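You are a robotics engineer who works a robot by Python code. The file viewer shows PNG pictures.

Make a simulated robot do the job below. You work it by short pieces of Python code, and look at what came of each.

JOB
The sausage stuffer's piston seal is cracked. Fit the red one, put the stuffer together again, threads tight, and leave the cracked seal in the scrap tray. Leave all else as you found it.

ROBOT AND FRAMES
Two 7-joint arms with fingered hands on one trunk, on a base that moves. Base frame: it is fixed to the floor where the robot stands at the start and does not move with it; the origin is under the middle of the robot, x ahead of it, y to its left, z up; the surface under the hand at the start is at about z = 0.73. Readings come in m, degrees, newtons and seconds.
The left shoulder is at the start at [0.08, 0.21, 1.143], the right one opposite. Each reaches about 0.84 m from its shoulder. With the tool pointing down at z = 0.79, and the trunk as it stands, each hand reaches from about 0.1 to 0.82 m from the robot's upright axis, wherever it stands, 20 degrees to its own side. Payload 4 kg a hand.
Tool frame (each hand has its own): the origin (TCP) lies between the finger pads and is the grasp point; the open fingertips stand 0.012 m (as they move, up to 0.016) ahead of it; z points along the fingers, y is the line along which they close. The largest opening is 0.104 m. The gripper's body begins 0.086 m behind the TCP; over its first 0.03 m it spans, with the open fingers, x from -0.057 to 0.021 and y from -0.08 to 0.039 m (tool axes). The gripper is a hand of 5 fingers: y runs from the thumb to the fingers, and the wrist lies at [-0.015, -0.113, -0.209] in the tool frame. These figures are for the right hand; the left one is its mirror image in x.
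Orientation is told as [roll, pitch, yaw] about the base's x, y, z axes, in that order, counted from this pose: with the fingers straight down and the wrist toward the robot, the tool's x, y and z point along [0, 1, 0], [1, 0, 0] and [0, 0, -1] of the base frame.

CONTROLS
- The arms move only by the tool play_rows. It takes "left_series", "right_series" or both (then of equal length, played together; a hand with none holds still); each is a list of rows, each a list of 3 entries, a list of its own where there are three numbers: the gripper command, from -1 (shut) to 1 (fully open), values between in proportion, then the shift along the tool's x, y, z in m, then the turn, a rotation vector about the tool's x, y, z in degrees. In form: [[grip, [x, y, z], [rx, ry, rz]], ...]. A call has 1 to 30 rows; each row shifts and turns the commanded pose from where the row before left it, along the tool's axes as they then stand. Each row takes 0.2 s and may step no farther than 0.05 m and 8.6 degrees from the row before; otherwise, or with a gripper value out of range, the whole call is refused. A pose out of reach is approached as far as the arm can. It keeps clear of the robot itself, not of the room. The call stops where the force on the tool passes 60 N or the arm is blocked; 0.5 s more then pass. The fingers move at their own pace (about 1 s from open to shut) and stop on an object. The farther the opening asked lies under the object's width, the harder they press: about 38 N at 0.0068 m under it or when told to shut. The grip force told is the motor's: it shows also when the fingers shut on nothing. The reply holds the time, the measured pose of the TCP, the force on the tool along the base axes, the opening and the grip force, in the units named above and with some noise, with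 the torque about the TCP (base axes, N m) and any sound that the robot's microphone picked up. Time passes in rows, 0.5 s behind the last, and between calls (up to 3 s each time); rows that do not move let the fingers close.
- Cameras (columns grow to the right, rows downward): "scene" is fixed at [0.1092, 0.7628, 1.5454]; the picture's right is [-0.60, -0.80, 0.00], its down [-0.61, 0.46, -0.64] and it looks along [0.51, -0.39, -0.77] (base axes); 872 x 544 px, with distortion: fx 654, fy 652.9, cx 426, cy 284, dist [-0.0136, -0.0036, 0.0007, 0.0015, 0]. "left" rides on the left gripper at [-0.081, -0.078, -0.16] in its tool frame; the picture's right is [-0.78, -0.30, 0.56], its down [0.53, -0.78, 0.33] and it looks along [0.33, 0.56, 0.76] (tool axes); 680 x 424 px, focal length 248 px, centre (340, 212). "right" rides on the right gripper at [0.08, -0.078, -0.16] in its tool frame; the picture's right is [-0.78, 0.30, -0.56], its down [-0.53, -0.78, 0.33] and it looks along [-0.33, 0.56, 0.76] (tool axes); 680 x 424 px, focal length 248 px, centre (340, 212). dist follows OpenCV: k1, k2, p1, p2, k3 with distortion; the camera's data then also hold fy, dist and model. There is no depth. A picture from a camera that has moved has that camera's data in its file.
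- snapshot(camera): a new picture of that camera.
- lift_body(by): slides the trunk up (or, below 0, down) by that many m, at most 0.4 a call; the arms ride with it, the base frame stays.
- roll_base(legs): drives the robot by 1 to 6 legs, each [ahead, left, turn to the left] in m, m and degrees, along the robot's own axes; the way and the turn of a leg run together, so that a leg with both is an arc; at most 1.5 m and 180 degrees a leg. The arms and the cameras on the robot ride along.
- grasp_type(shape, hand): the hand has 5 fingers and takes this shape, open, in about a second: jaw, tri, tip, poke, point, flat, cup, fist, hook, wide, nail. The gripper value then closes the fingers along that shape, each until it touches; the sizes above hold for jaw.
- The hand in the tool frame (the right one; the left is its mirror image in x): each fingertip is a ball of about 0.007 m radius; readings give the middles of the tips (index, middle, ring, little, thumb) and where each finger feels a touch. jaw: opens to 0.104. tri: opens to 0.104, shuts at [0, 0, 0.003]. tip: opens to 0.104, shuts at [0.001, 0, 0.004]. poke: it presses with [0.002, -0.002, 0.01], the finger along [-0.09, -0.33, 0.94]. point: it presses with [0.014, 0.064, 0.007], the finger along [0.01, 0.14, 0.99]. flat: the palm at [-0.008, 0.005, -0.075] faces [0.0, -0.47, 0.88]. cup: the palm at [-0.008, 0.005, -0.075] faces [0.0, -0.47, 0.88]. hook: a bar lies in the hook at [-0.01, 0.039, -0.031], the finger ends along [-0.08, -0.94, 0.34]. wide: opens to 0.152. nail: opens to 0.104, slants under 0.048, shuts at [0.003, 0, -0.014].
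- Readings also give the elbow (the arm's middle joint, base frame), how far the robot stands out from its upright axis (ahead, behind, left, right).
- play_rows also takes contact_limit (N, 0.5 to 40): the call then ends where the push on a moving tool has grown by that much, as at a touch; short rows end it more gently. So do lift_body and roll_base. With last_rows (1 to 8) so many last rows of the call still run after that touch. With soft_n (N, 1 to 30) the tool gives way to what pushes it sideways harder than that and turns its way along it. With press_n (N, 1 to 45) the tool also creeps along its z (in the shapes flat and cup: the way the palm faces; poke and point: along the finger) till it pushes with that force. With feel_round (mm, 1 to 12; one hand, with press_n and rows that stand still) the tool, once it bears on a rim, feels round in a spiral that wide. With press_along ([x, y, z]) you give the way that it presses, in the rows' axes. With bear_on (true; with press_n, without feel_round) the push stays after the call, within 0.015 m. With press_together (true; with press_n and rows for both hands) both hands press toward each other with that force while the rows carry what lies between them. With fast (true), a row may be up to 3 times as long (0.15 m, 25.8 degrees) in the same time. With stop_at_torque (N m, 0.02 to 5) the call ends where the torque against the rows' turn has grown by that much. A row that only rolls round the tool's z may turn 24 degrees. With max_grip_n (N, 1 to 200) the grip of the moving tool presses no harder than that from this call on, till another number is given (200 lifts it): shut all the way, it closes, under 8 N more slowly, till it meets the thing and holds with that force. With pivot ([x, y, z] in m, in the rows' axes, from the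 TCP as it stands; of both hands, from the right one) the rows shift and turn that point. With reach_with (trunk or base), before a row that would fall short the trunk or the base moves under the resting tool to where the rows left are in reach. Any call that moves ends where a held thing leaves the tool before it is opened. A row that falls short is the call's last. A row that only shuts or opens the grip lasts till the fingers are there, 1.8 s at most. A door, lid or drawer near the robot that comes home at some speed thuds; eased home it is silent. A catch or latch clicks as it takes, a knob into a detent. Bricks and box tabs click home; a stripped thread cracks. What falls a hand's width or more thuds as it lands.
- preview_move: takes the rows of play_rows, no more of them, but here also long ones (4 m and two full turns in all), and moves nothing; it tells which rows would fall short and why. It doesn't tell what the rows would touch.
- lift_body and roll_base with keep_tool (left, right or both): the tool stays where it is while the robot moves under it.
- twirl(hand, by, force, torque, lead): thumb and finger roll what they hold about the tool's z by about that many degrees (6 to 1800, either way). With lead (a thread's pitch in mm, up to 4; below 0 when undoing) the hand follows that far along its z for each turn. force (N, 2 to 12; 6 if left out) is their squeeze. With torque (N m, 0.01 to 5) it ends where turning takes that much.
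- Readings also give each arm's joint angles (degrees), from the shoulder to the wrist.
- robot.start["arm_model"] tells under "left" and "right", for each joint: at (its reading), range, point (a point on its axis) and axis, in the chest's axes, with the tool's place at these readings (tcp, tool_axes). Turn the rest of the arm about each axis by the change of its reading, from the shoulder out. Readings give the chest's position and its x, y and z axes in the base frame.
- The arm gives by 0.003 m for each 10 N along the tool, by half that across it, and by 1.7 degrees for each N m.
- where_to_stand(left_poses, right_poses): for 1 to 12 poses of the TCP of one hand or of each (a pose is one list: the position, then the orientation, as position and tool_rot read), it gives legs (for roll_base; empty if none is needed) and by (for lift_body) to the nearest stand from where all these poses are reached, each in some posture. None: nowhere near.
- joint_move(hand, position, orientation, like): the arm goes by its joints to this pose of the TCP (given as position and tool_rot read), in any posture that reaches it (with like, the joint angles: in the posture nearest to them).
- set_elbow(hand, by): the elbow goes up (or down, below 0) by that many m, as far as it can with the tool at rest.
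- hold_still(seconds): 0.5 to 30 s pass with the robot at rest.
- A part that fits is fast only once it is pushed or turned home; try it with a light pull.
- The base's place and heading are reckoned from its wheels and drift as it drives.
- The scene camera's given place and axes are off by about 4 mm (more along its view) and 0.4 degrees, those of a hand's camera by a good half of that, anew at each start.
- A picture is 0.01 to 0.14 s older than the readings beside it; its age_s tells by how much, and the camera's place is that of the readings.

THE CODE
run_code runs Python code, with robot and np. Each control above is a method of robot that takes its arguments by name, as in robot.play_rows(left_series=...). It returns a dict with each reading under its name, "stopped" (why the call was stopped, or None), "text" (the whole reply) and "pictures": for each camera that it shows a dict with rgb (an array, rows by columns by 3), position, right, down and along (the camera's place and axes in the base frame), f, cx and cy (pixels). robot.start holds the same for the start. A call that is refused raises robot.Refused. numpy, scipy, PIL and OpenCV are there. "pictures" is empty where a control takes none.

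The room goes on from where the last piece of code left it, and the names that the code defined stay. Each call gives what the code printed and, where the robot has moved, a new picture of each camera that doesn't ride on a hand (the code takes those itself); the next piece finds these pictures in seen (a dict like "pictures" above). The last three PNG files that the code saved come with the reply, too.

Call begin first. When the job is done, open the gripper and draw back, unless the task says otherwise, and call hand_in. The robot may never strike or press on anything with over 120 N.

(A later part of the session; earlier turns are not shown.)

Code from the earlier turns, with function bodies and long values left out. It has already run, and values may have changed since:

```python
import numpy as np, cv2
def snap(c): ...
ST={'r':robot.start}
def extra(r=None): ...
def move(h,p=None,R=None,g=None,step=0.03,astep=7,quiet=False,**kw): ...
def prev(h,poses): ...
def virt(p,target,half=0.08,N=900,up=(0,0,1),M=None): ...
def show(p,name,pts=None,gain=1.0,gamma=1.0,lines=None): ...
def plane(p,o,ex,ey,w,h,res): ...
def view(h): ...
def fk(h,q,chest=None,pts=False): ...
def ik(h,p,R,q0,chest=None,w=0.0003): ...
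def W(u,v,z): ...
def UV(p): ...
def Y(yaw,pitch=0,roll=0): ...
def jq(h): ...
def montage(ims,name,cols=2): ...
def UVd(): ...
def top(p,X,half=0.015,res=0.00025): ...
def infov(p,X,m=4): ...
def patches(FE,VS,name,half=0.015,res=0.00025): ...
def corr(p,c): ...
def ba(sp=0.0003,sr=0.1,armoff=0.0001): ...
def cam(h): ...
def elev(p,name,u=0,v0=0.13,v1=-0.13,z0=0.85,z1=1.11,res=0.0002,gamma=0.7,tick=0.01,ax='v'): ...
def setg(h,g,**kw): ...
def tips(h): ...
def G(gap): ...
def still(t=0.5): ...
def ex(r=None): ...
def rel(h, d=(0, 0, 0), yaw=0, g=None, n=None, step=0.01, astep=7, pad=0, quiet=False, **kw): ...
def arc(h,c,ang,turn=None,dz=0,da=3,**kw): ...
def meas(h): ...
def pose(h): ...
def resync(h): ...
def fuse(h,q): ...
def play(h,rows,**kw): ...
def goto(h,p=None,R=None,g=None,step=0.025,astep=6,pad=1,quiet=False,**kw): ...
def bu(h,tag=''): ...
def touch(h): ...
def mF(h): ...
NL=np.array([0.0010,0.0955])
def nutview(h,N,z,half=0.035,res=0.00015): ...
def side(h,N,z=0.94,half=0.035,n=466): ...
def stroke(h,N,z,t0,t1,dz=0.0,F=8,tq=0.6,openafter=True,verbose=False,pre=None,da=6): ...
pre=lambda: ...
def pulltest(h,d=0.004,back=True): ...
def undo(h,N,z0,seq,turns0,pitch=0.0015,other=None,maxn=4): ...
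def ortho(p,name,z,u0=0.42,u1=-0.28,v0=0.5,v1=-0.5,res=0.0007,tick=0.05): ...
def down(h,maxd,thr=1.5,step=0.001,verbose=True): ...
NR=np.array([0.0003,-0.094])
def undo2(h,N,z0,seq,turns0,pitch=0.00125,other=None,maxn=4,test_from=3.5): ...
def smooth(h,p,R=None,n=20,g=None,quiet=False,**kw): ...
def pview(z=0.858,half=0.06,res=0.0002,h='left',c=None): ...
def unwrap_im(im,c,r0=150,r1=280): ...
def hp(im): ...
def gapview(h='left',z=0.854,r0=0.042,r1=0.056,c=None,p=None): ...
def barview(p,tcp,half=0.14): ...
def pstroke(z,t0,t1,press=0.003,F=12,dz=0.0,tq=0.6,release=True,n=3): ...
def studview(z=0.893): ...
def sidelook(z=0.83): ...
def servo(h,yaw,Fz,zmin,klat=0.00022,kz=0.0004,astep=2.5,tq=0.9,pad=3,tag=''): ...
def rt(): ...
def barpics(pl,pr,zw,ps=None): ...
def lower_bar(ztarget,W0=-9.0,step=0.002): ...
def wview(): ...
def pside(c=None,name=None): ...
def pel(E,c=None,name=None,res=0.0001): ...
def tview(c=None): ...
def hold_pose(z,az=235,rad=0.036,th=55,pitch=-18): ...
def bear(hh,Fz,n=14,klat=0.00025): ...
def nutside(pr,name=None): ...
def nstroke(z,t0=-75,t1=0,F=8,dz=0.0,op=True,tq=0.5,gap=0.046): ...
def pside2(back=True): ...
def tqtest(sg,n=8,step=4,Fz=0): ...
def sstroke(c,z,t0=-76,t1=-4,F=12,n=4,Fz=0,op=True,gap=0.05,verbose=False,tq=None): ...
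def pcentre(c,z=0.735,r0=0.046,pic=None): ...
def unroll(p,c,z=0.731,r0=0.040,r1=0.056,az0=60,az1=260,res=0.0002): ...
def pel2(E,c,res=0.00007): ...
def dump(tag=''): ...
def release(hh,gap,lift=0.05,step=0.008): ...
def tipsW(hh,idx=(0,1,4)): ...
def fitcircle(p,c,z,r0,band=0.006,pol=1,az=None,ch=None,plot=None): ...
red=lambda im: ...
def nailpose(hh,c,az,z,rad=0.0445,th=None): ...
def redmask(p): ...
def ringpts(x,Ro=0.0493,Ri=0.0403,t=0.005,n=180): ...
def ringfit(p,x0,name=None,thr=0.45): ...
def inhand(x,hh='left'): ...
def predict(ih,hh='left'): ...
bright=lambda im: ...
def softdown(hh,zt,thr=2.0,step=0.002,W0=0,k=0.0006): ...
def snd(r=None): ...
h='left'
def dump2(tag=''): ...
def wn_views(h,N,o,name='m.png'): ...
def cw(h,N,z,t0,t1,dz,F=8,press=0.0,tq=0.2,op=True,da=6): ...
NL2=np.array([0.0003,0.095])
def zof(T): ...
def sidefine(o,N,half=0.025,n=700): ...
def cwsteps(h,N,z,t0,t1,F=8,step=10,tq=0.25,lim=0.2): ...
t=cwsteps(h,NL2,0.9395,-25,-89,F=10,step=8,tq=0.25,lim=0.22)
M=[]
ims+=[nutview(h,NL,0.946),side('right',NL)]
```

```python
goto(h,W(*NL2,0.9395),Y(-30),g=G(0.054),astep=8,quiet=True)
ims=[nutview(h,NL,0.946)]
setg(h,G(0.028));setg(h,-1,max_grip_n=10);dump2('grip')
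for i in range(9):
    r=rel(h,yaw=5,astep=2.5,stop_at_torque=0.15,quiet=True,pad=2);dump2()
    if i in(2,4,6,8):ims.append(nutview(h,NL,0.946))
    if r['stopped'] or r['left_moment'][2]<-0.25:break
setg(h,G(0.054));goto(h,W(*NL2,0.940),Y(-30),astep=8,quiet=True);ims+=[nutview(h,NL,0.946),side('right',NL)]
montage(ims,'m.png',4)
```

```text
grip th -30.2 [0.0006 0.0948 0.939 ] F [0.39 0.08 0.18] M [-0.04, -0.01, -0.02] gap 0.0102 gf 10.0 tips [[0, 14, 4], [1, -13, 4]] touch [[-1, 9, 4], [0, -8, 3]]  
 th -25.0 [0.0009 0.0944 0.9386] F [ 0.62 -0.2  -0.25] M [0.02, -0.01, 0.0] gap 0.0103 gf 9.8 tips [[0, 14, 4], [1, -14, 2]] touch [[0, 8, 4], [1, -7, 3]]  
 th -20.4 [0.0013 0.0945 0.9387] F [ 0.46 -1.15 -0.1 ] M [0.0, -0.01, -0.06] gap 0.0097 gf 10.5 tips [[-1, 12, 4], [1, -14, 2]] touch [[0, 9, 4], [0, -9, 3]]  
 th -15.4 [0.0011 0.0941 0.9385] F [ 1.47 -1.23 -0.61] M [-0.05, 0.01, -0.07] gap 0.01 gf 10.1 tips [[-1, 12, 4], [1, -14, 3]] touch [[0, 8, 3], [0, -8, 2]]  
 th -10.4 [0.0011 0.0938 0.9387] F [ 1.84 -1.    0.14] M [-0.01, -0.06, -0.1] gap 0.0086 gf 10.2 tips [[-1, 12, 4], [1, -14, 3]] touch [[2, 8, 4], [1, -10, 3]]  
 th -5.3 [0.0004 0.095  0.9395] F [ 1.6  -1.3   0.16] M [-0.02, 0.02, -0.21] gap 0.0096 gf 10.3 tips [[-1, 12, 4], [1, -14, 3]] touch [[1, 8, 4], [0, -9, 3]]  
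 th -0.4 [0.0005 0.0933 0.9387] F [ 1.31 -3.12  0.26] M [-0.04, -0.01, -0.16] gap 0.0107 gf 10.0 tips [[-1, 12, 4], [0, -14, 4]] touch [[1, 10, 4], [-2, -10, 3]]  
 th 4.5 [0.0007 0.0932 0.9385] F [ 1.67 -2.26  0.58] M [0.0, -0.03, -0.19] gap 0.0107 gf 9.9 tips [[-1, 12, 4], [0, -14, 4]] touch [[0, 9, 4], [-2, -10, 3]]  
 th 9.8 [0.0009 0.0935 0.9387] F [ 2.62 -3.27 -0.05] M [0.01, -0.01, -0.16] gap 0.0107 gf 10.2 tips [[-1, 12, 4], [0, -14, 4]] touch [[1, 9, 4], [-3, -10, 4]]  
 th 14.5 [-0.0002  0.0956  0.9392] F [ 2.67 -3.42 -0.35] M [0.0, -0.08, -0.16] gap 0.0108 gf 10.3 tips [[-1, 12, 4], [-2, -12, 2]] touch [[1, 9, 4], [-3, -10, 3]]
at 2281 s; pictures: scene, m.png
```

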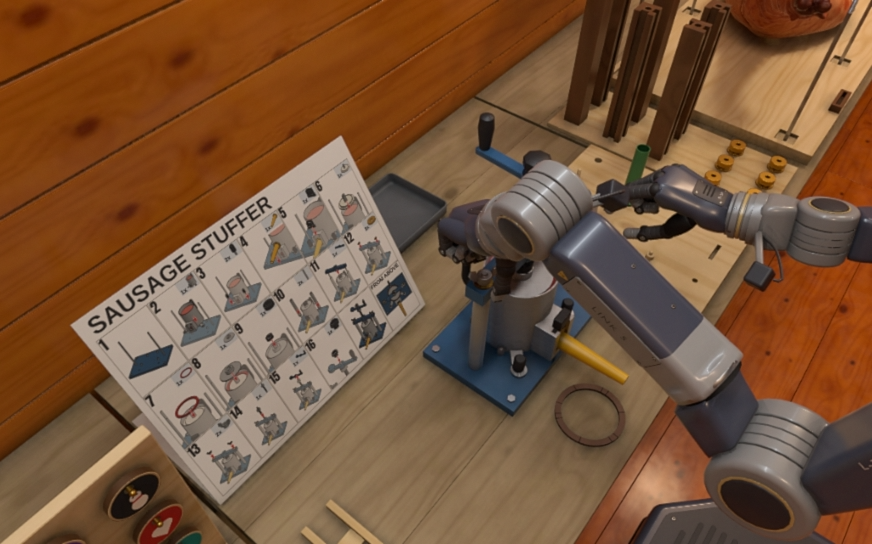

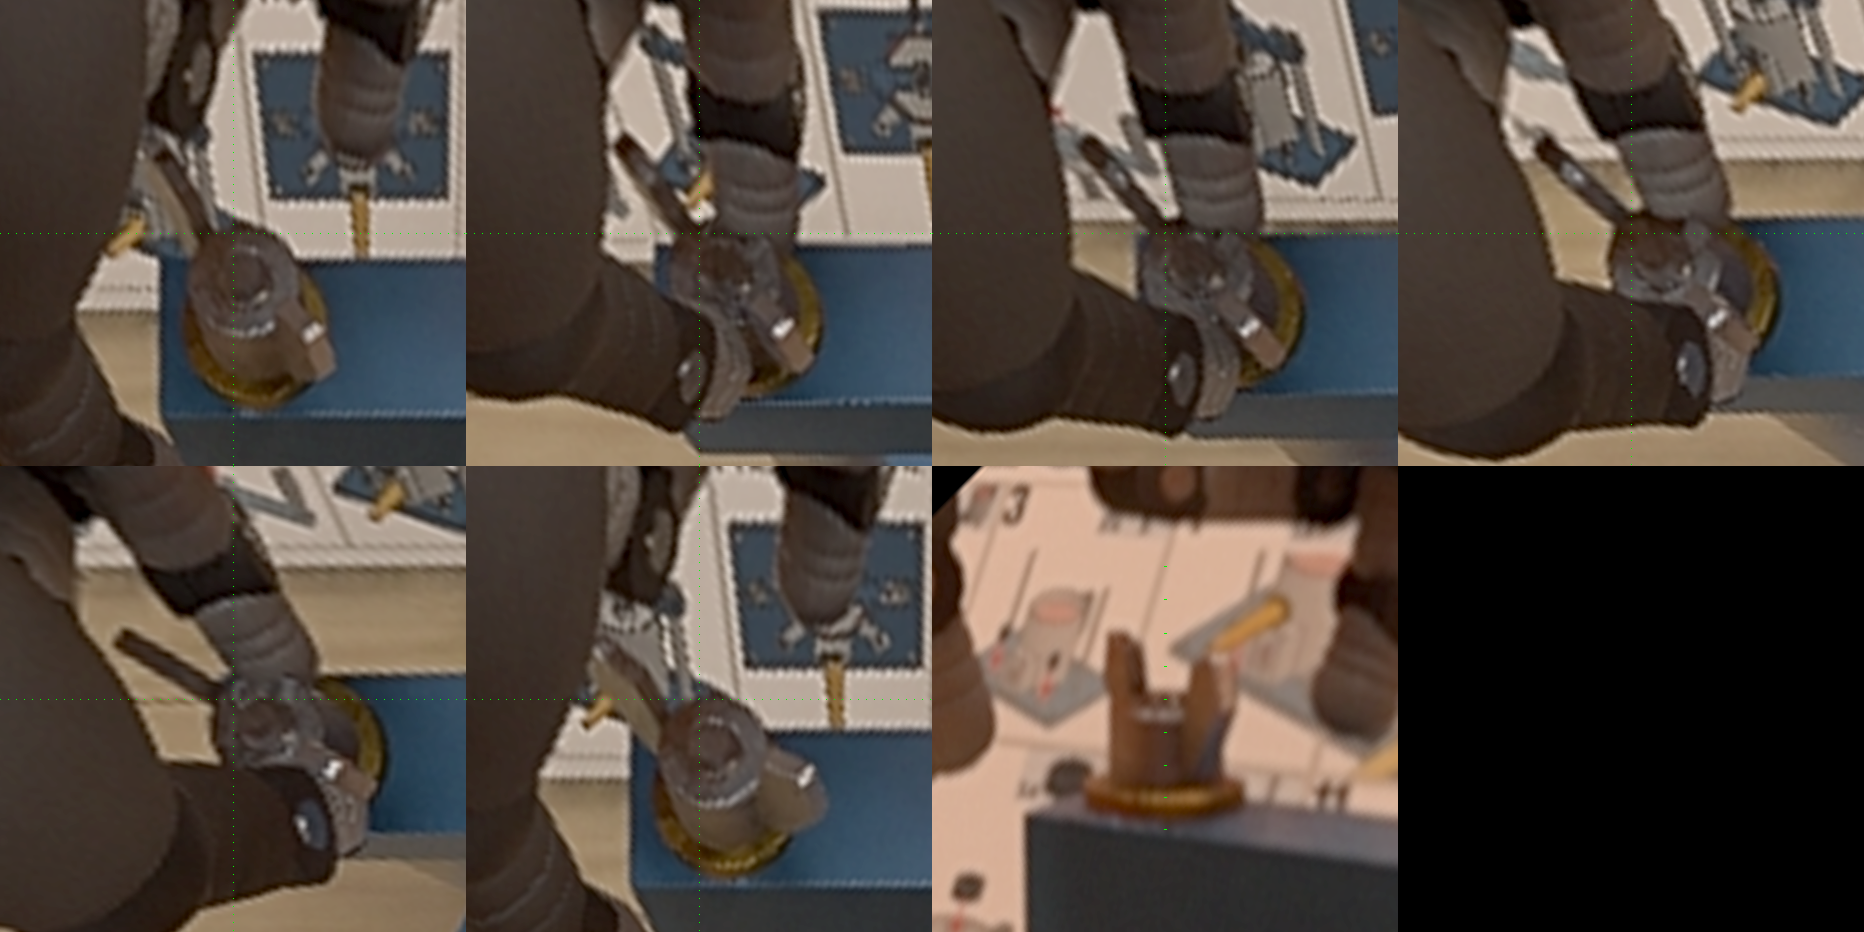

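```python
t=cwsteps(h,NL2,0.9398,-60,-112,F=10,step=6.5,tq=0.2,lim=0.26)
setg(h,G(0.054));still(0.5);goto(h,W(*NL2,0.941),Y(-30),astep=8,quiet=True);ims=[nutview(h,NL,0.946),side('right',NL)]
goto(h,W(*NL2,0.98),Y(-30),quiet=True)
montage(ims+[side('right',NL)],'m.png',4)
```

```text
grip th -59.8 [0.0005 0.095  0.9398] F [ 0.44 -0.14  0.15] M [0.02, -0.01, 0.02] gap 0.011 gf 9.9 tips [[-1, 14, 4], [0, -15, 3]] touch [[-1, 8, 3], [0, -8, 2]]  
 th -66.5 [0.0006 0.0959 0.9401] F [ 0.99 -1.16 -0.1 ] M [-0.01, -0.01, 0.06] gap 0.0111 gf 10.6 tips [[0, 13, 4], [-1, -14, 3]] touch [[-1, 9, 4], [0, -9, 3]]  
 th -72.8 [0.0006 0.0959 0.94  ] F [ 2.44 -0.13  0.42] M [0.0, -0.02, 0.13] gap 0.0109 gf 9.8 tips [[0, 13, 4], [-2, -14, 3]] touch [[-2, 9, 4], [0, -9, 4]]  
 th -79.2 [0.0007 0.0958 0.9399] F [ 1.99 -1.07 -0.29] M [-0.03, -0.01, 0.09] gap 0.0129 gf 10.4 tips [[0, 13, 4], [-2, -14, 3]] touch [[-1, 10, 3], [-1, -9, 3]]  
 th -85.6 [-0.      0.0953  0.9396] F [-1.88 -1.43 -0.04] M [-0.03, 0.02, 0.06] gap 0.0138 gf 9.1 tips [[-1, 14, 4], [1, -14, 3]] touch [[-1, 9, 4], [1, -9, 2]]  
 th -92.0 [0.0002 0.0955 0.9397] F [-0.54 -1.43  0.01] M [-0.01, -0.03, 0.07] gap 0.0136 gf 9.9 tips [[-1, 14, 4], [0, -14, 2]] touch [[-1, 8, 4], [1, -10, 2]]  
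 th -98.9 [0.0022 0.0956 0.9402] F [ 1.51 -1.1  -0.43] M [-0.02, -0.03, 0.17] gap 0.0135 gf 10.1 tips [[-1, 14, 4], [-1, -12, 3]] touch [[-2, 10, 4], [1, -10, 2]]  
 th -105.0 [0.0024 0.0955 0.9402] F [ 0.79 -0.49 -0.01] M [-0.01, -0.01, 0.14] gap 0.0134 gf 10.5 tips [[-1, 14, 4], [-1, -14, 2]] touch [[-2, 10, 4], [2, -11, 2]]  
 th -111.8 [0.0023 0.0953 0.9402] F [ 1.35 -0.35 -0.2 ] M [0.01, -0.01, 0.19] gap 0.0133 gf 10.6 tips [[-1, 12, 4], [-2, -12, 3]] touch [[-3, 12, 4], [1, -10, 3]]
at 2299 s; pictures: scene, m.png
```

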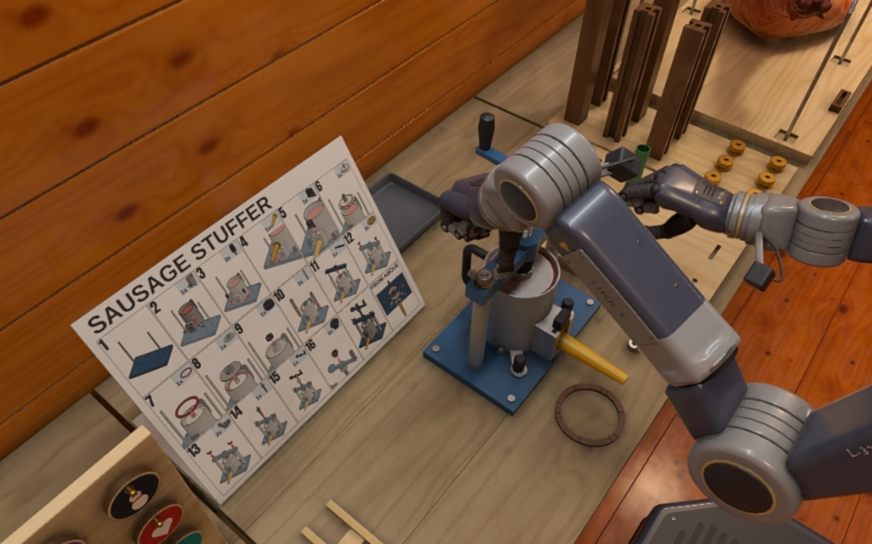

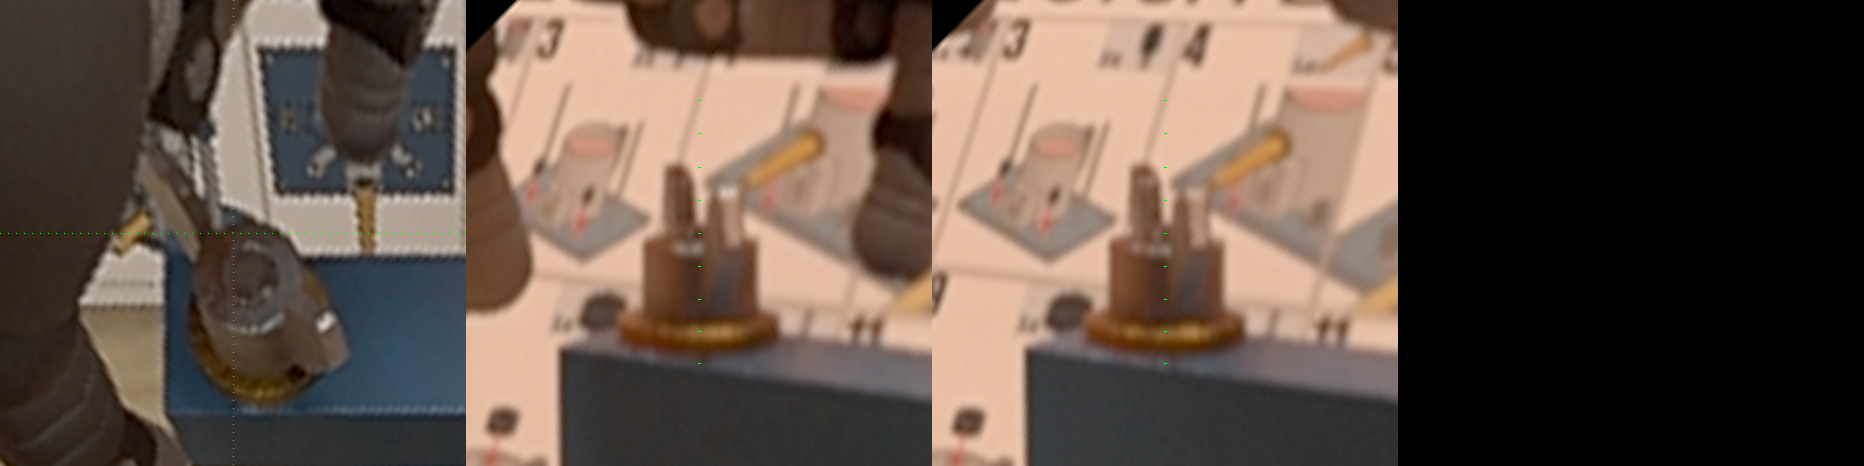

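```python
goto('right',W(-0.14,-0.13,0.93),Y(20,-20),quiet=True)
WR=np.array([-0.165,-0.088])
goto('right',W(*WR,0.85),Y(50),g=G(0.04),quiet=True,astep=8)
goto('left',W(-0.10,0.15,0.98),Y(-15,-20),g=G(0.03),quiet=True)
goto('left',W(-0.08,0.12,0.915),Y(-8,-42),quiet=True,contact_limit=5)
h='right'
goto(h,W(*WR,0.765),Y(50),quiet=True,contact_limit=4)
montage([nutview(h,WR,0.732),nutview('left',WR,0.732),side('left',NR)],'m.png',3);tips(h)
```

```text
tips [[0.0003, 0.0261, 0.0044], [-0.0091, -0.0037, -0.0474], [-0.0251, -0.0068, -0.0551], [-0.0356, -0.0074, -0.0618], [0.0001, -0.0288, 0.0027]] gap 0.0384
at 2312 s; pictures: scene, m.png
```

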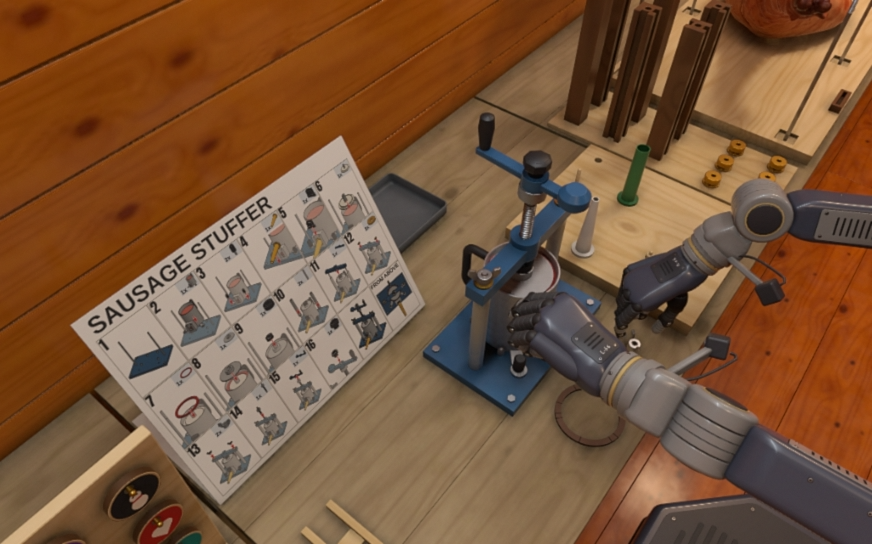

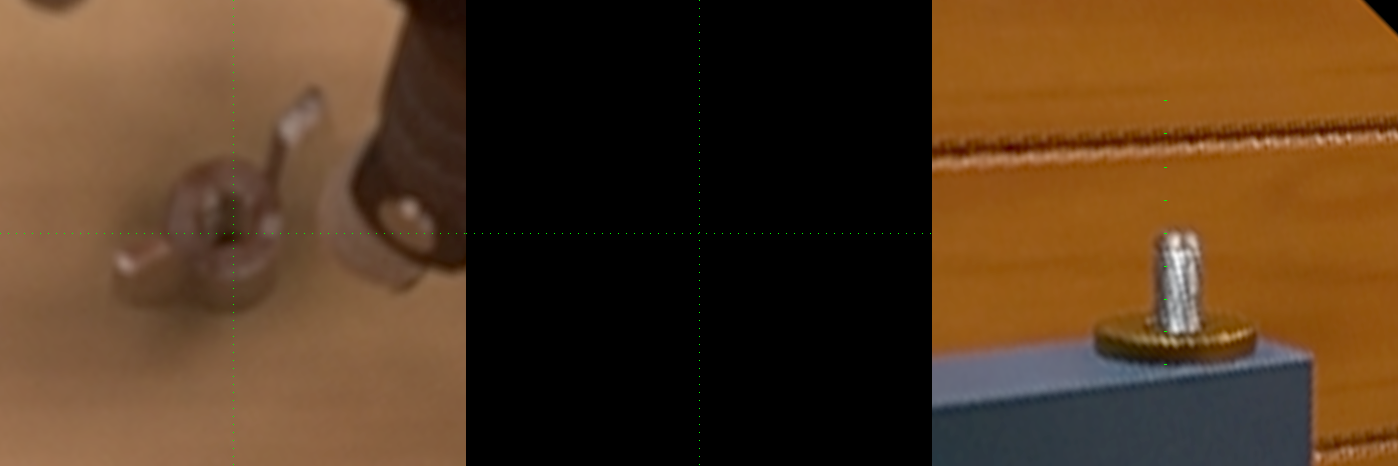

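```python
WR=np.array([-0.163,-0.0872])
goto(h,W(*WR,0.742),Y(40),g=G(0.032),quiet=True,contact_limit=3)
goto(h,W(*WR,0.7335),Y(40),quiet=True,contact_limit=2,pad=2);dump2()
a=cam('right');s=snap('scene')
v=virt(a,W(*WR,0.731),0.035,700);show(v,'m.png',pts=np.array(tipsW(h,(0,4))+[W(*WR,0.732)]),gamma=0.8)
montage([nutview(h,WR,0.732,0.035,0.0001),virt(s,W(*WR,0.731),0.035,700)['rgb']],'n.png',2)
```

```text
th 40.1 [-0.1628 -0.0863  0.732 ] F [ 0.58 -0.02  0.15] M [-0.01, -0.01, 0.03] gap 0.0315 gf 0.1 tips [[0, 23, 4], [0, -24, 4]] touch [None, None]
at 2314 s; pictures: scene, m.png, n.png
```

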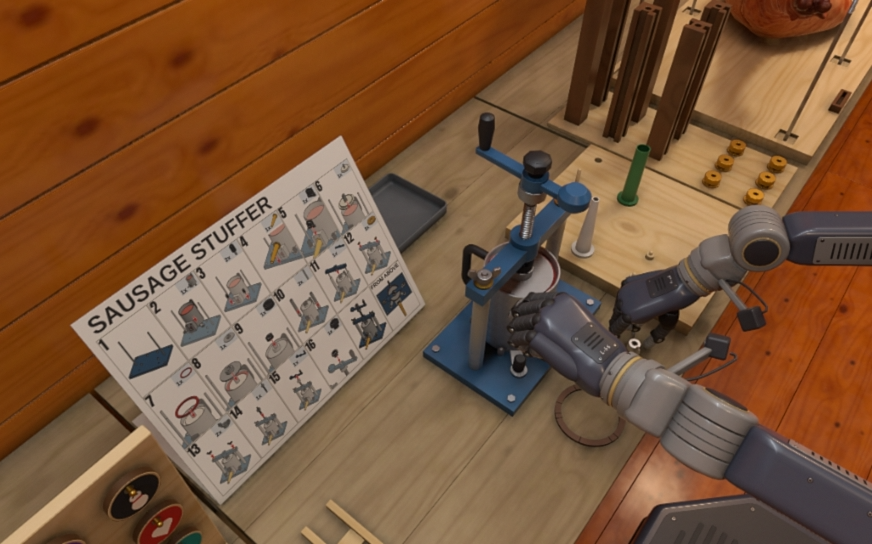

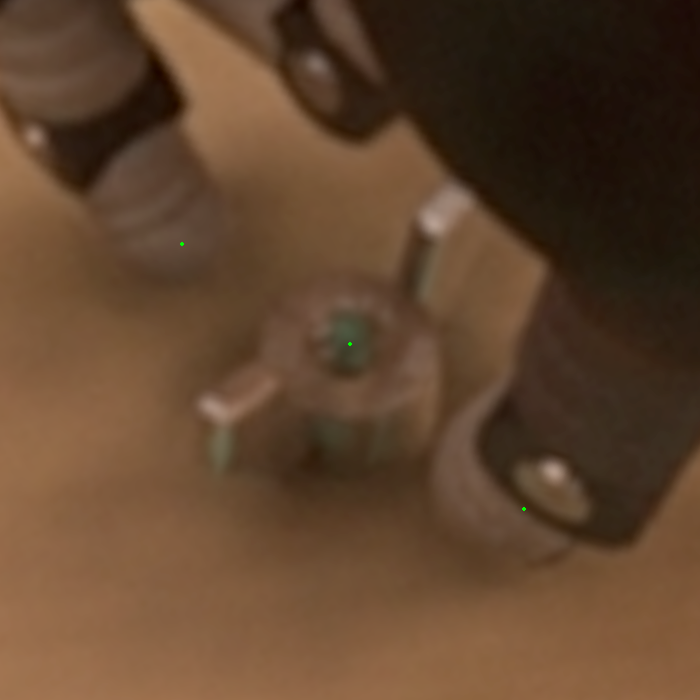

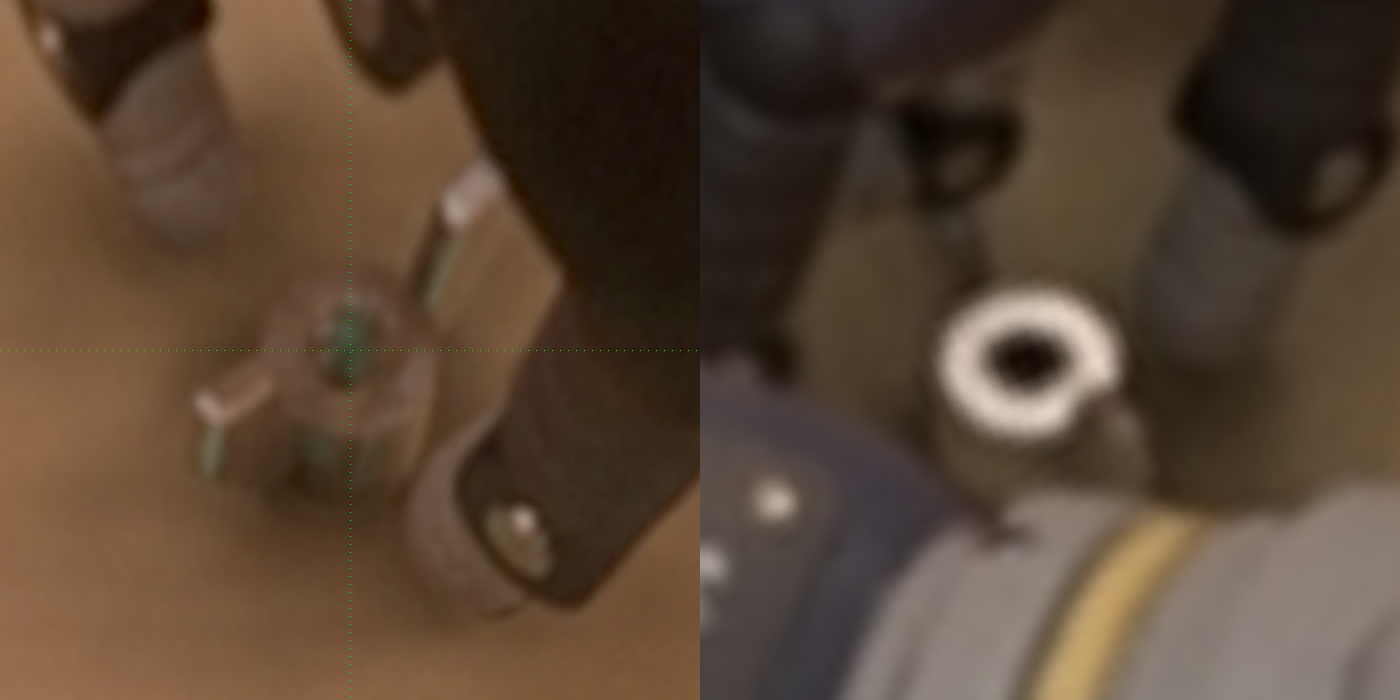

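```python
rel(h,(-0.001,0,-0.0005),n=1,pad=2,quiet=True)
setg(h,-1,max_grip_n=7);still(0.6);dump2()
r=rel(h,(0,0,0.012),step=0.004,pad=2,quiet=True);dump2()
r=smooth(h,W(-0.14,-0.10,0.90),Y(25),n=10,quiet=True);assert not r['stopped']
r=smooth(h,W(-0.07,-0.11,0.975),Y(5),n=8,quiet=True);assert not r['stopped']
r=smooth(h,W(*NR,0.972),Y(5),n=8,quiet=True,contact_limit=4);assert not r['stopped']
r=goto(h,W(*NR,0.957),Y(5),step=0.005,quiet=True,pad=2);dump2()
wn_views(h,NR,'left')
```

```text
th 40.1 [-0.1632 -0.087   0.7325] F [-0.11 -0.1   0.37] M [0.0, 0.02, 0.0] gap 0.0161 gf 3.4 tips [[2, 15, 4], [0, -14, 3]] touch [[1, 10, 4], [0, -8, 3]]  
 th 40.1 [-0.1628 -0.086   0.7444] F [-0.38  0.19 -0.43] M [0.0, -0.01, 0.03] gap 0.016 gf 2.9 tips [[0, 16, 4], [0, -14, 3]] touch [[0, 10, 4], [-1, -8, 2]]  
 th 5.0 [-0.0006 -0.095   0.957 ] F [-0.13  0.15 -0.27] M [-0.04, 0.0, -0.01] gap 0.016 gf 3.8 tips [[0, 16, 4], [0, -14, 3]] touch [[0, 10, 4], [0, -8, 3]]
at 2327 s; pictures: scene, m.png
```

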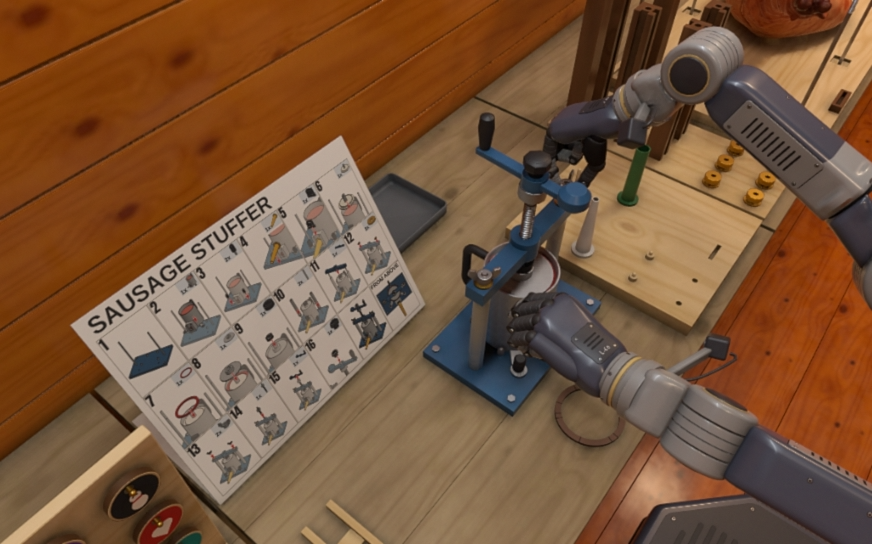

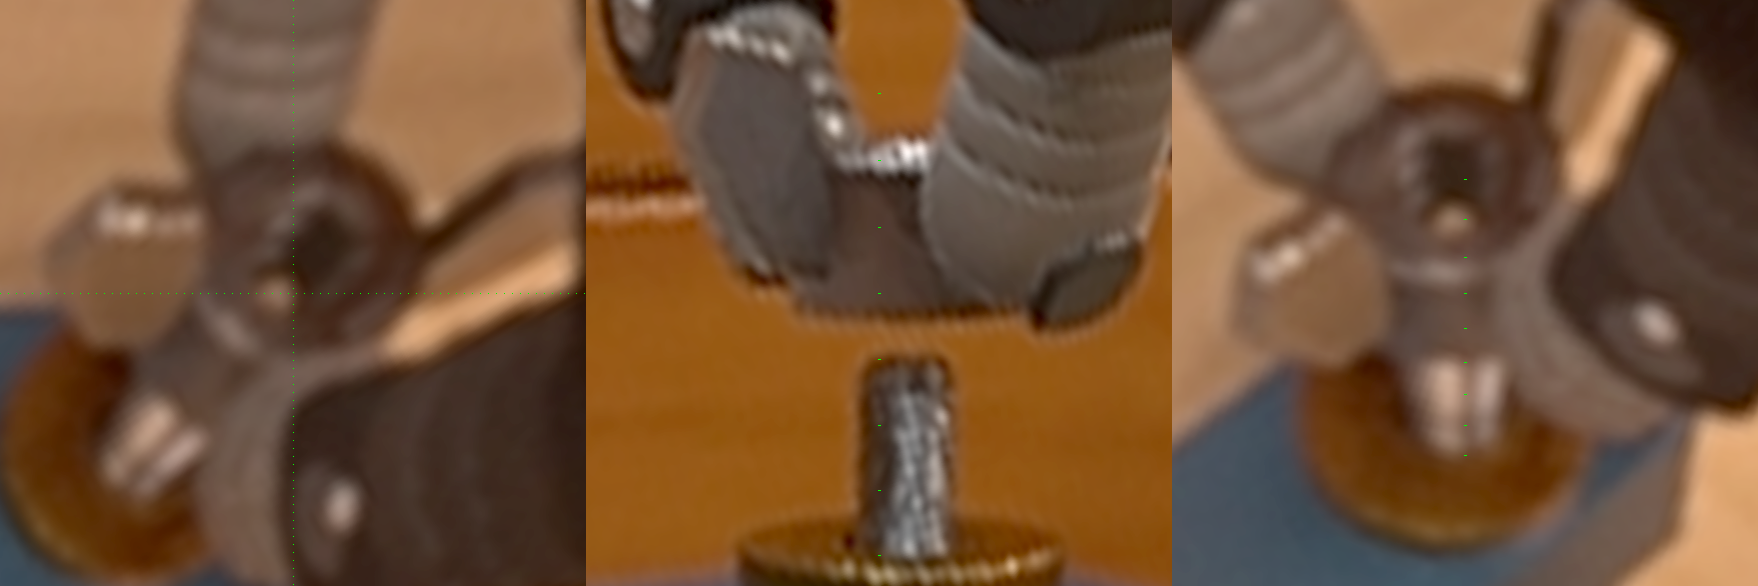

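```python
a=cam('right')
def tv(p,N,z,half=0.022,res=0.000075):
    im=top(p,W(*N,z),half,res);im=(255*(im/255.)**0.7).astype(np.uint8);n=im.shape[0];im[n//2,::8]=(0,255,0);im[::8,n//2]=(0,255,0);return im
ims=[tv(a,NR,0.9555),tv(a,NR,0.926)]
ok=softdown(h,0.939,W0=0,thr=0.9,step=0.001);dump2()
montage(ims+[side('left',NR,0.945,0.022,586)],'m.png',3)
```

```text
[-0.0001 -0.0944  0.9558] [-0.26 -0.03 -0.8 ]
   [ 0.0001 -0.0946  0.9546] [-0.09 -0.31 -0.19]
   [ 0.     -0.0946  0.9535] [ 0.11 -0.06 -0.62]
   [ 0.0001 -0.0946  0.9523] [-0.07 -0.35 -0.18]
   [ 0.0002 -0.0946  0.9514] [-0.39  0.05 -0.16]
   [ 0.0004 -0.0945  0.9505] [-0.4  -0.33 -0.32]
   [ 0.0005 -0.0946  0.9496] [-0.43 -0.12 -0.5 ]
   [ 0.0004 -0.0945  0.9486] [-0.49  0.02 -0.09]
   [ 0.0006 -0.0946  0.9475] [-0.79  0.03  0.23]
   [ 0.     -0.0946  0.9465] [-0.35  0.    0.06]
   [ 0.     -0.0945  0.9454] [ 0.13  0.27 -0.08]
   [-0.     -0.0944  0.9444] [ 0.39 -0.06 -0.37]
   [-0.0001 -0.0945  0.9435] [-0.04 -0.2  -0.27]
   [-0.0001 -0.0944  0.9425] [-0.78 -0.31  0.13]
   [-0.0006 -0.0943  0.9416] [1.24 0.01 1.18]
 th 5.0 [-0.0006 -0.0935  0.9431] F [1.24 0.01 1.18] M [-0.03, 0.02, 0.02] gap 0.0163 gf 3.5 tips [[0, 16, 4], [0, -15, 3]] touch [[-1, 10, 4], [0, -7, 3]]
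at 2341 s; pictures: scene, m.png
```

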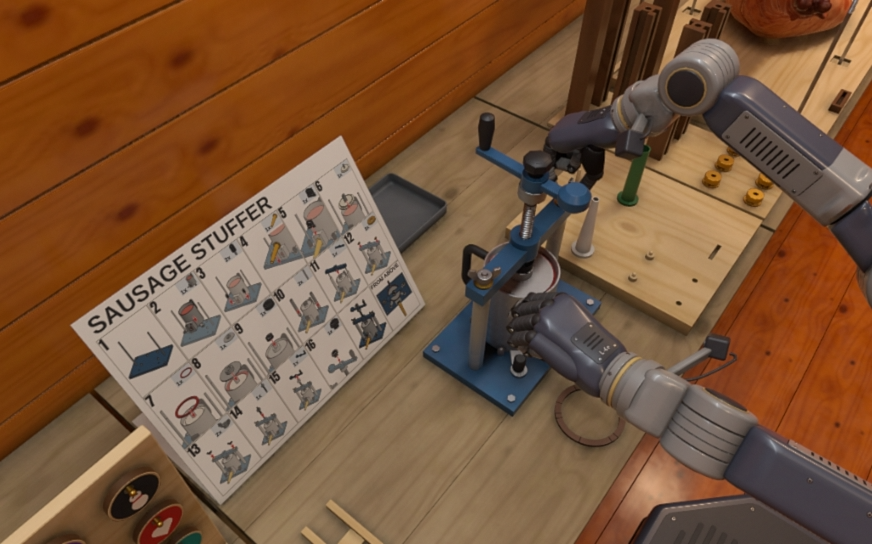

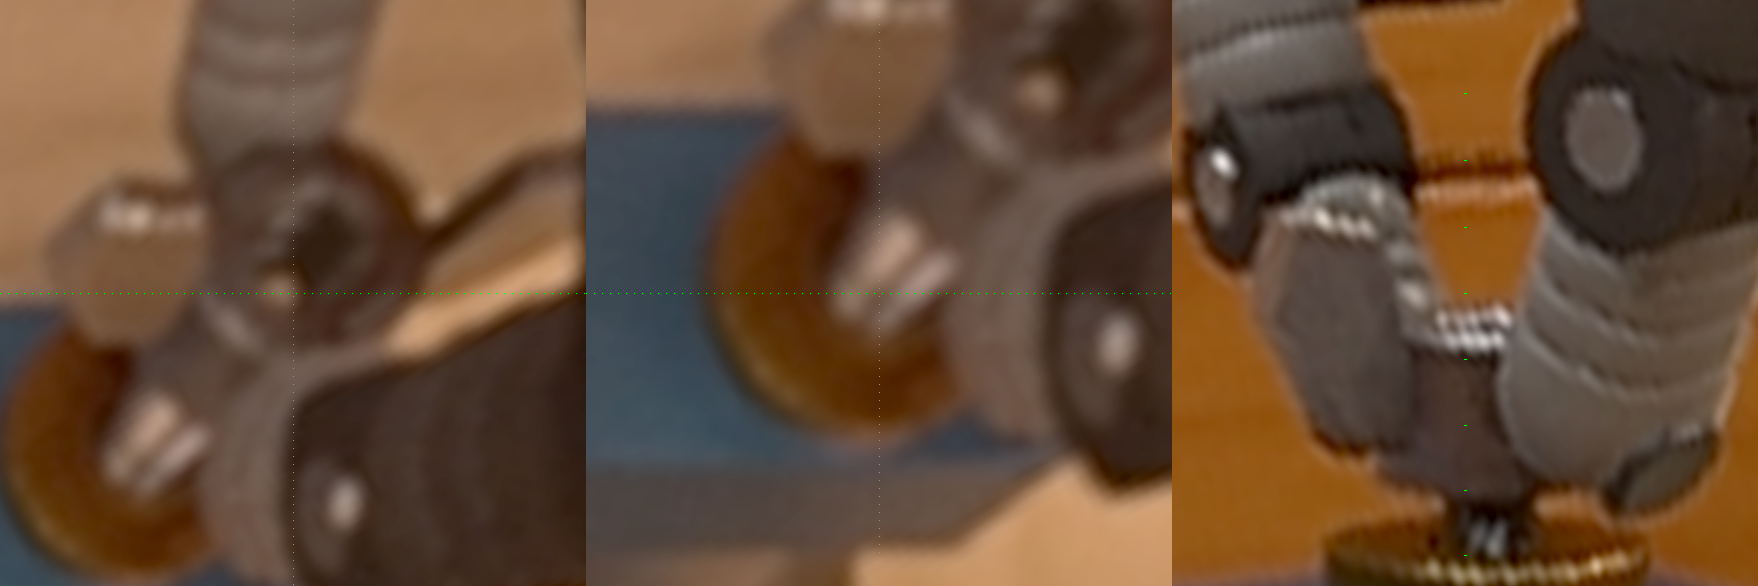

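```python
rel(h,(0,0,0.0008),n=1,pad=2,quiet=True)
setg(h,G(0.052));still(0.6)
NR2=np.array([0.0,-0.0942]);T=0;ims=[nutview(h,NR,0.946)]
SEQR=[(35,-28,0.15),(112,-28,0.35)]
for k in range(4):
    t0,t1,dT=SEQR[k%2]
    r=cw(h,NR2,zof(T),t0,t1,-dT*0.00125,press=0.001,op=False,tq=0.16)
    if r is None or r['stopped']:break
    T+=dT
    if k==3: print('pull',pulltest(h,0.003));rel(h,(0,0,-0.003),n=2,quiet=True)
    setg(h,G(0.052));goto(h,W(*NR2,zof(T)),Y(35),astep=8,quiet=True)
    ims+=[nutview(h,NR,0.946)]
ims+=[side('left',NR)]
montage(ims,'m.png',4);print(T)
```

```text
pressed [ 0.69 -1.11  1.11]
35>-28 g0 0.0110 th -27.9 [ 0.0008 -0.0956  0.9407] F [ 0.64 -0.48 -0.56] M [-0.02, 0.01, 0.05] gap 0.0116 gf 8.4 tips [[1, 13, 4], [0, -14, 3]] touch [[1, 7, 4], [0, -8, 3]]  
   pressed [-0.93  1.08  1.48]
112>-28 g0 0.0104 th -28.0 [ 0.0008 -0.0939  0.9423] F [ 2.12 -1.96  0.44] M [0.0, -0.04, 0.02] gap 0.01 gf 8.2 tips [[2, 12, 5], [2, -15, 3]] touch [[1, 8, 6], [1, -9, 3]]  
   pressed [ 1.63 -0.03  1.19]
35>-28 g0 0.0115 th -27.9 [ 0.0002 -0.0949  0.9411] F [ 3.31 -0.56  0.67] M [-0.02, -0.04, 0.01] gap 0.0114 gf 8.0 tips [[0, 12, 5], [1, -14, 1]] touch [[0, 8, 5], [-1, -9, 3]]  
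   pressed [0.31 0.08 0.72]
112>-28 g0 0.0170 th -27.9 [-0.0005 -0.0942  0.9415] F [-0.61 -0.65  0.73] M [0.0, 0.0, 0.03] gap 0.0134 gf 7.8 tips [[1, 13, 3], [1, -13, 4]] touch [[1, 9, 4], [1, -9, 3]]  
   pull [-0.34  0.27  1.5 ] [-0.63 -0.22 -2.67] [[0.0009, 0.0087, 0.0041], None, None, None, [0.0004, -0.0074, 0.0036]]
pull 4.17
1.0
at 2401 s; pictures: scene, m.png
```

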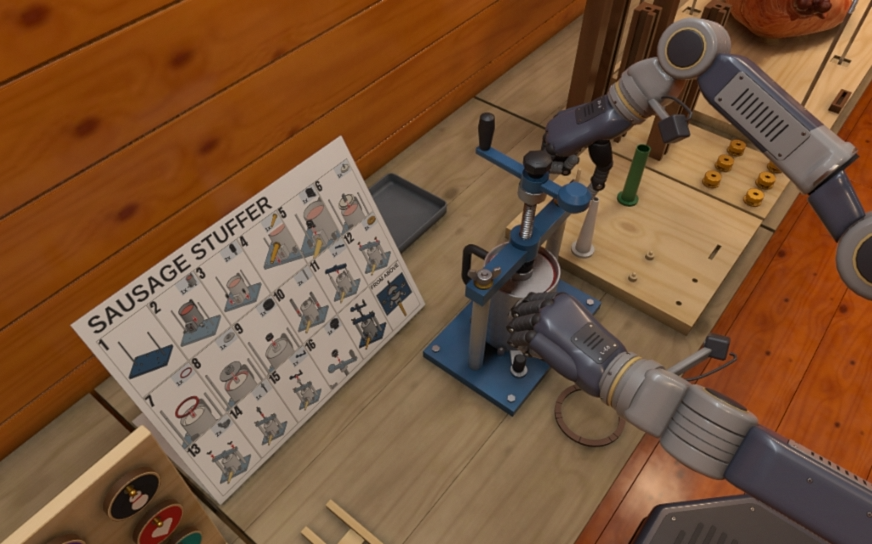

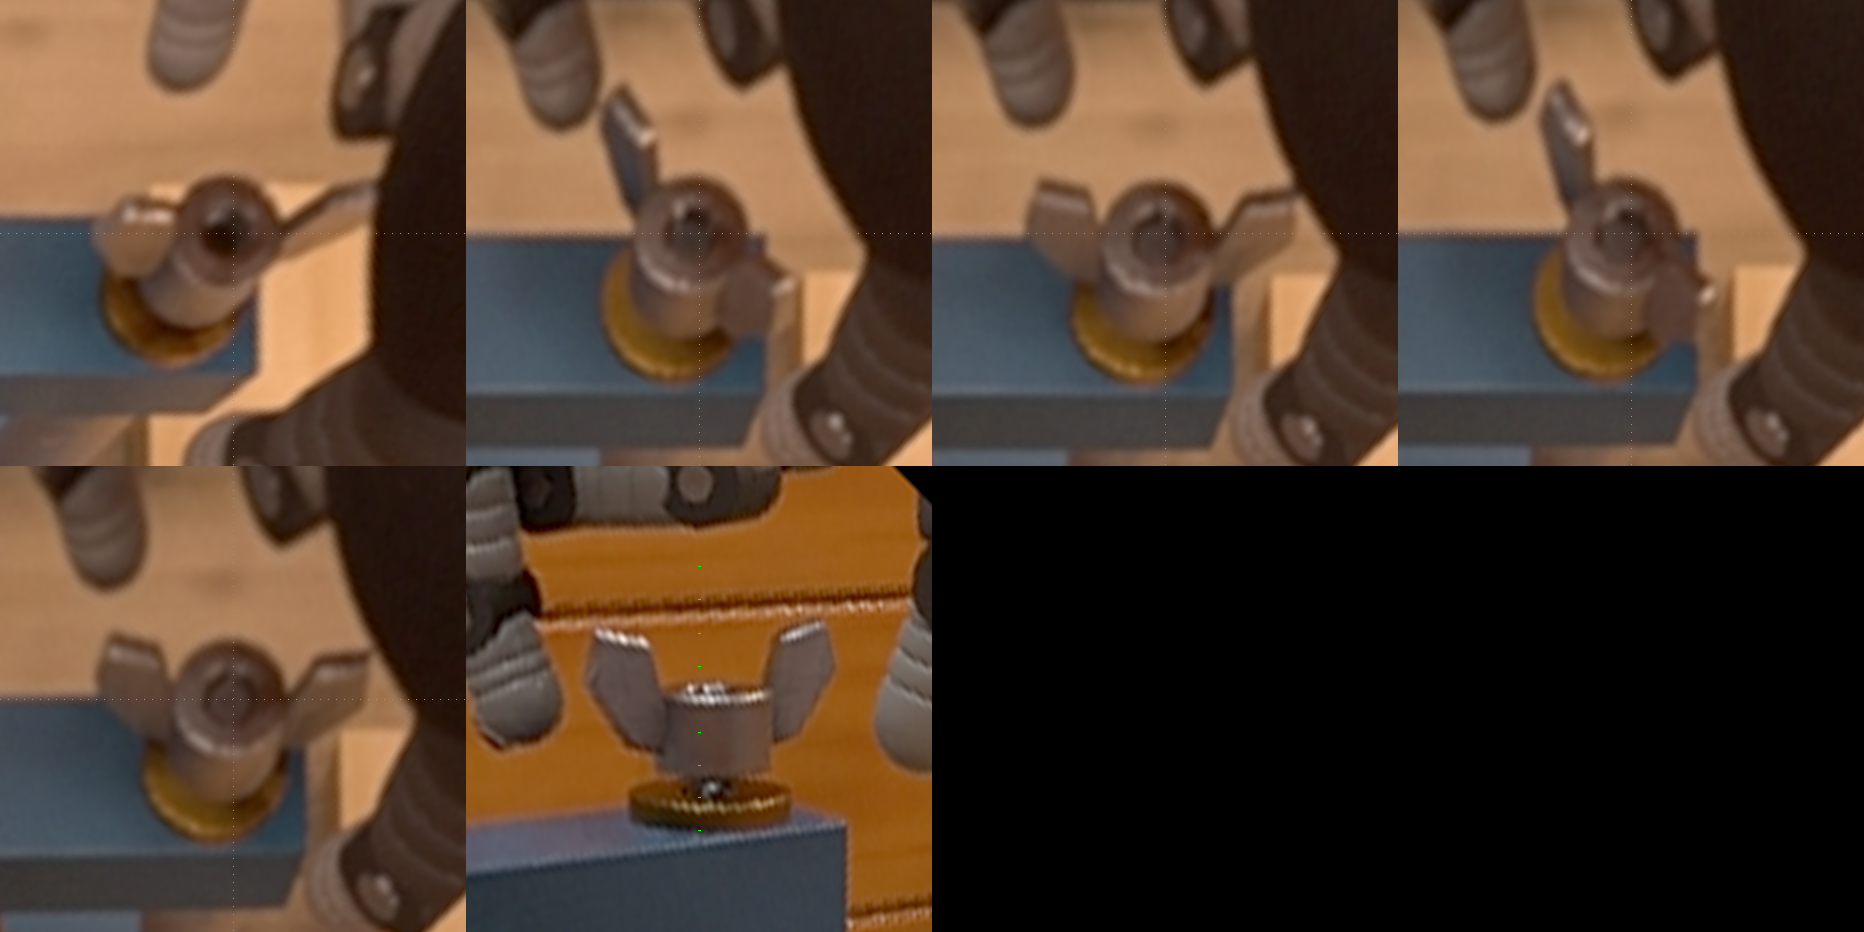

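```python
ims=[]
for k in range(10):
    t0,t1,dT=SEQR[k%2]
    r=cw(h,NR2,zof(T),t0,t1,zof(T+dT)-zof(T),press=0.0,op=False,tq=0.16)
    if r is None or r['stopped']:break
    T+=dT
    setg(h,G(0.054))
    if k%2:
        goto(h,W(*NR2,zof(T)),Y(35),astep=8,quiet=True);ims+=[nutview(h,NR,0.946)]
ims+=[side('left',NR)]
montage(ims,'m.png',4);print(T)
```

```text
35>-28 g0 0.0147 th -27.9 [ 0.0002 -0.0942  0.9402] F [-1.05 -0.78  0.05] M [-0.02, -0.02, 0.01] gap 0.0121 gf 8.1 tips [[1, 12, 4], [0, -14, 3]] touch [[0, 8, 4], [0, -9, 3]]  
112>-28 g0 0.0111 th -27.9 [ 0.0003 -0.0947  0.9397] F [-1.12 -0.79 -0.01] M [-0.02, 0.02, 0.08] gap 0.012 gf 8.0 tips [[1, 13, 4], [1, -15, 3]] touch [[1, 8, 5], [3, -8, 3]]  
35>-28 g0 0.0152 th -28.1 [ 0.0004 -0.094   0.941 ] F [-1.04 -0.92  0.16] M [-0.03, 0.0, 0.04] gap 0.0178 gf 3.6 tips [[1, 14, 2], [0, -15, 3]] touch [[-1, 9, 3], [3, -9, 3]]  
112>-28 g0 0.0134 th -27.8 [-0.0002 -0.0949  0.9405] F [-0.74 -1.06 -0.32] M [-0.04, 0.01, 0.02] gap 0.0135 gf 8.0 tips [[1, 13, 4], [0, -14, 4]] touch [[0, 8, 4], [2, -9, 3]]  
35>-28 g0 0.0122 th -27.9 [-0.0002 -0.0938  0.9404] F [ 1.69  0.78 -0.27] M [0.02, 0.0, 0.04] gap 0.011 gf 8.0 tips [[1, 13, 4], [2, -12, 3]] touch [[1, 9, 4], [1, -8, 3]]  
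112>-28 g0 0.0122 th -28.0 [-0.0007 -0.0936  0.9402] F [-0.21 -2.75 -0.02] M [-0.04, -0.01, 0.03] gap 0.0115 gf 7.8 tips [[0, 12, 4], [1, -14, 3]] touch [[1, 9, 5], [1, -9, 3]]  
35>-28 g0 0.0118 th -27.9 [-0.0002 -0.094   0.9405] F [-1.16 -0.31 -0.44] M [-0.04, 0.01, 0.07] gap 0.0119 gf 8.2 tips [[2, 13, 4], [0, -14, 3]] touch [[1, 8, 4], [0, -8, 3]]  
112>-28 g0 0.0100 th -27.8 [-0.0013 -0.095   0.9396] F [-1.06 -1.95 -0.05] M [-0.01, -0.01, 0.05] gap 0.0109 gf 8.4 tips [[1, 14, 4], [1, -15, 3]] touch [[1, 8, 4], [1, -8, 2]]  
35>-28 g0 0.0143 th -27.9 [-0.0002 -0.0938  0.9378] F [ 2.18 -0.24 -0.17] M [0.03, -0.05, 0.04] gap 0.0129 gf 8.0 tips [[0, 14, 4], [0, -14, 3]] touch [[0, 9, 4], [1, -8, 3]]  
112>-28 g0 0.0116 th -28.1 [ 0.001  -0.0934  0.938 ] F [ 1.05 -2.05  0.05] M [-0.02, -0.06, 0.03] gap 0.0111 gf 7.3 tips [[1, 12, 4], [0, -15, 3]] touch [[0, 8, 4], [2, -9, 3]]  
3.5
at 2532 s; pictures: scene, m.png
```

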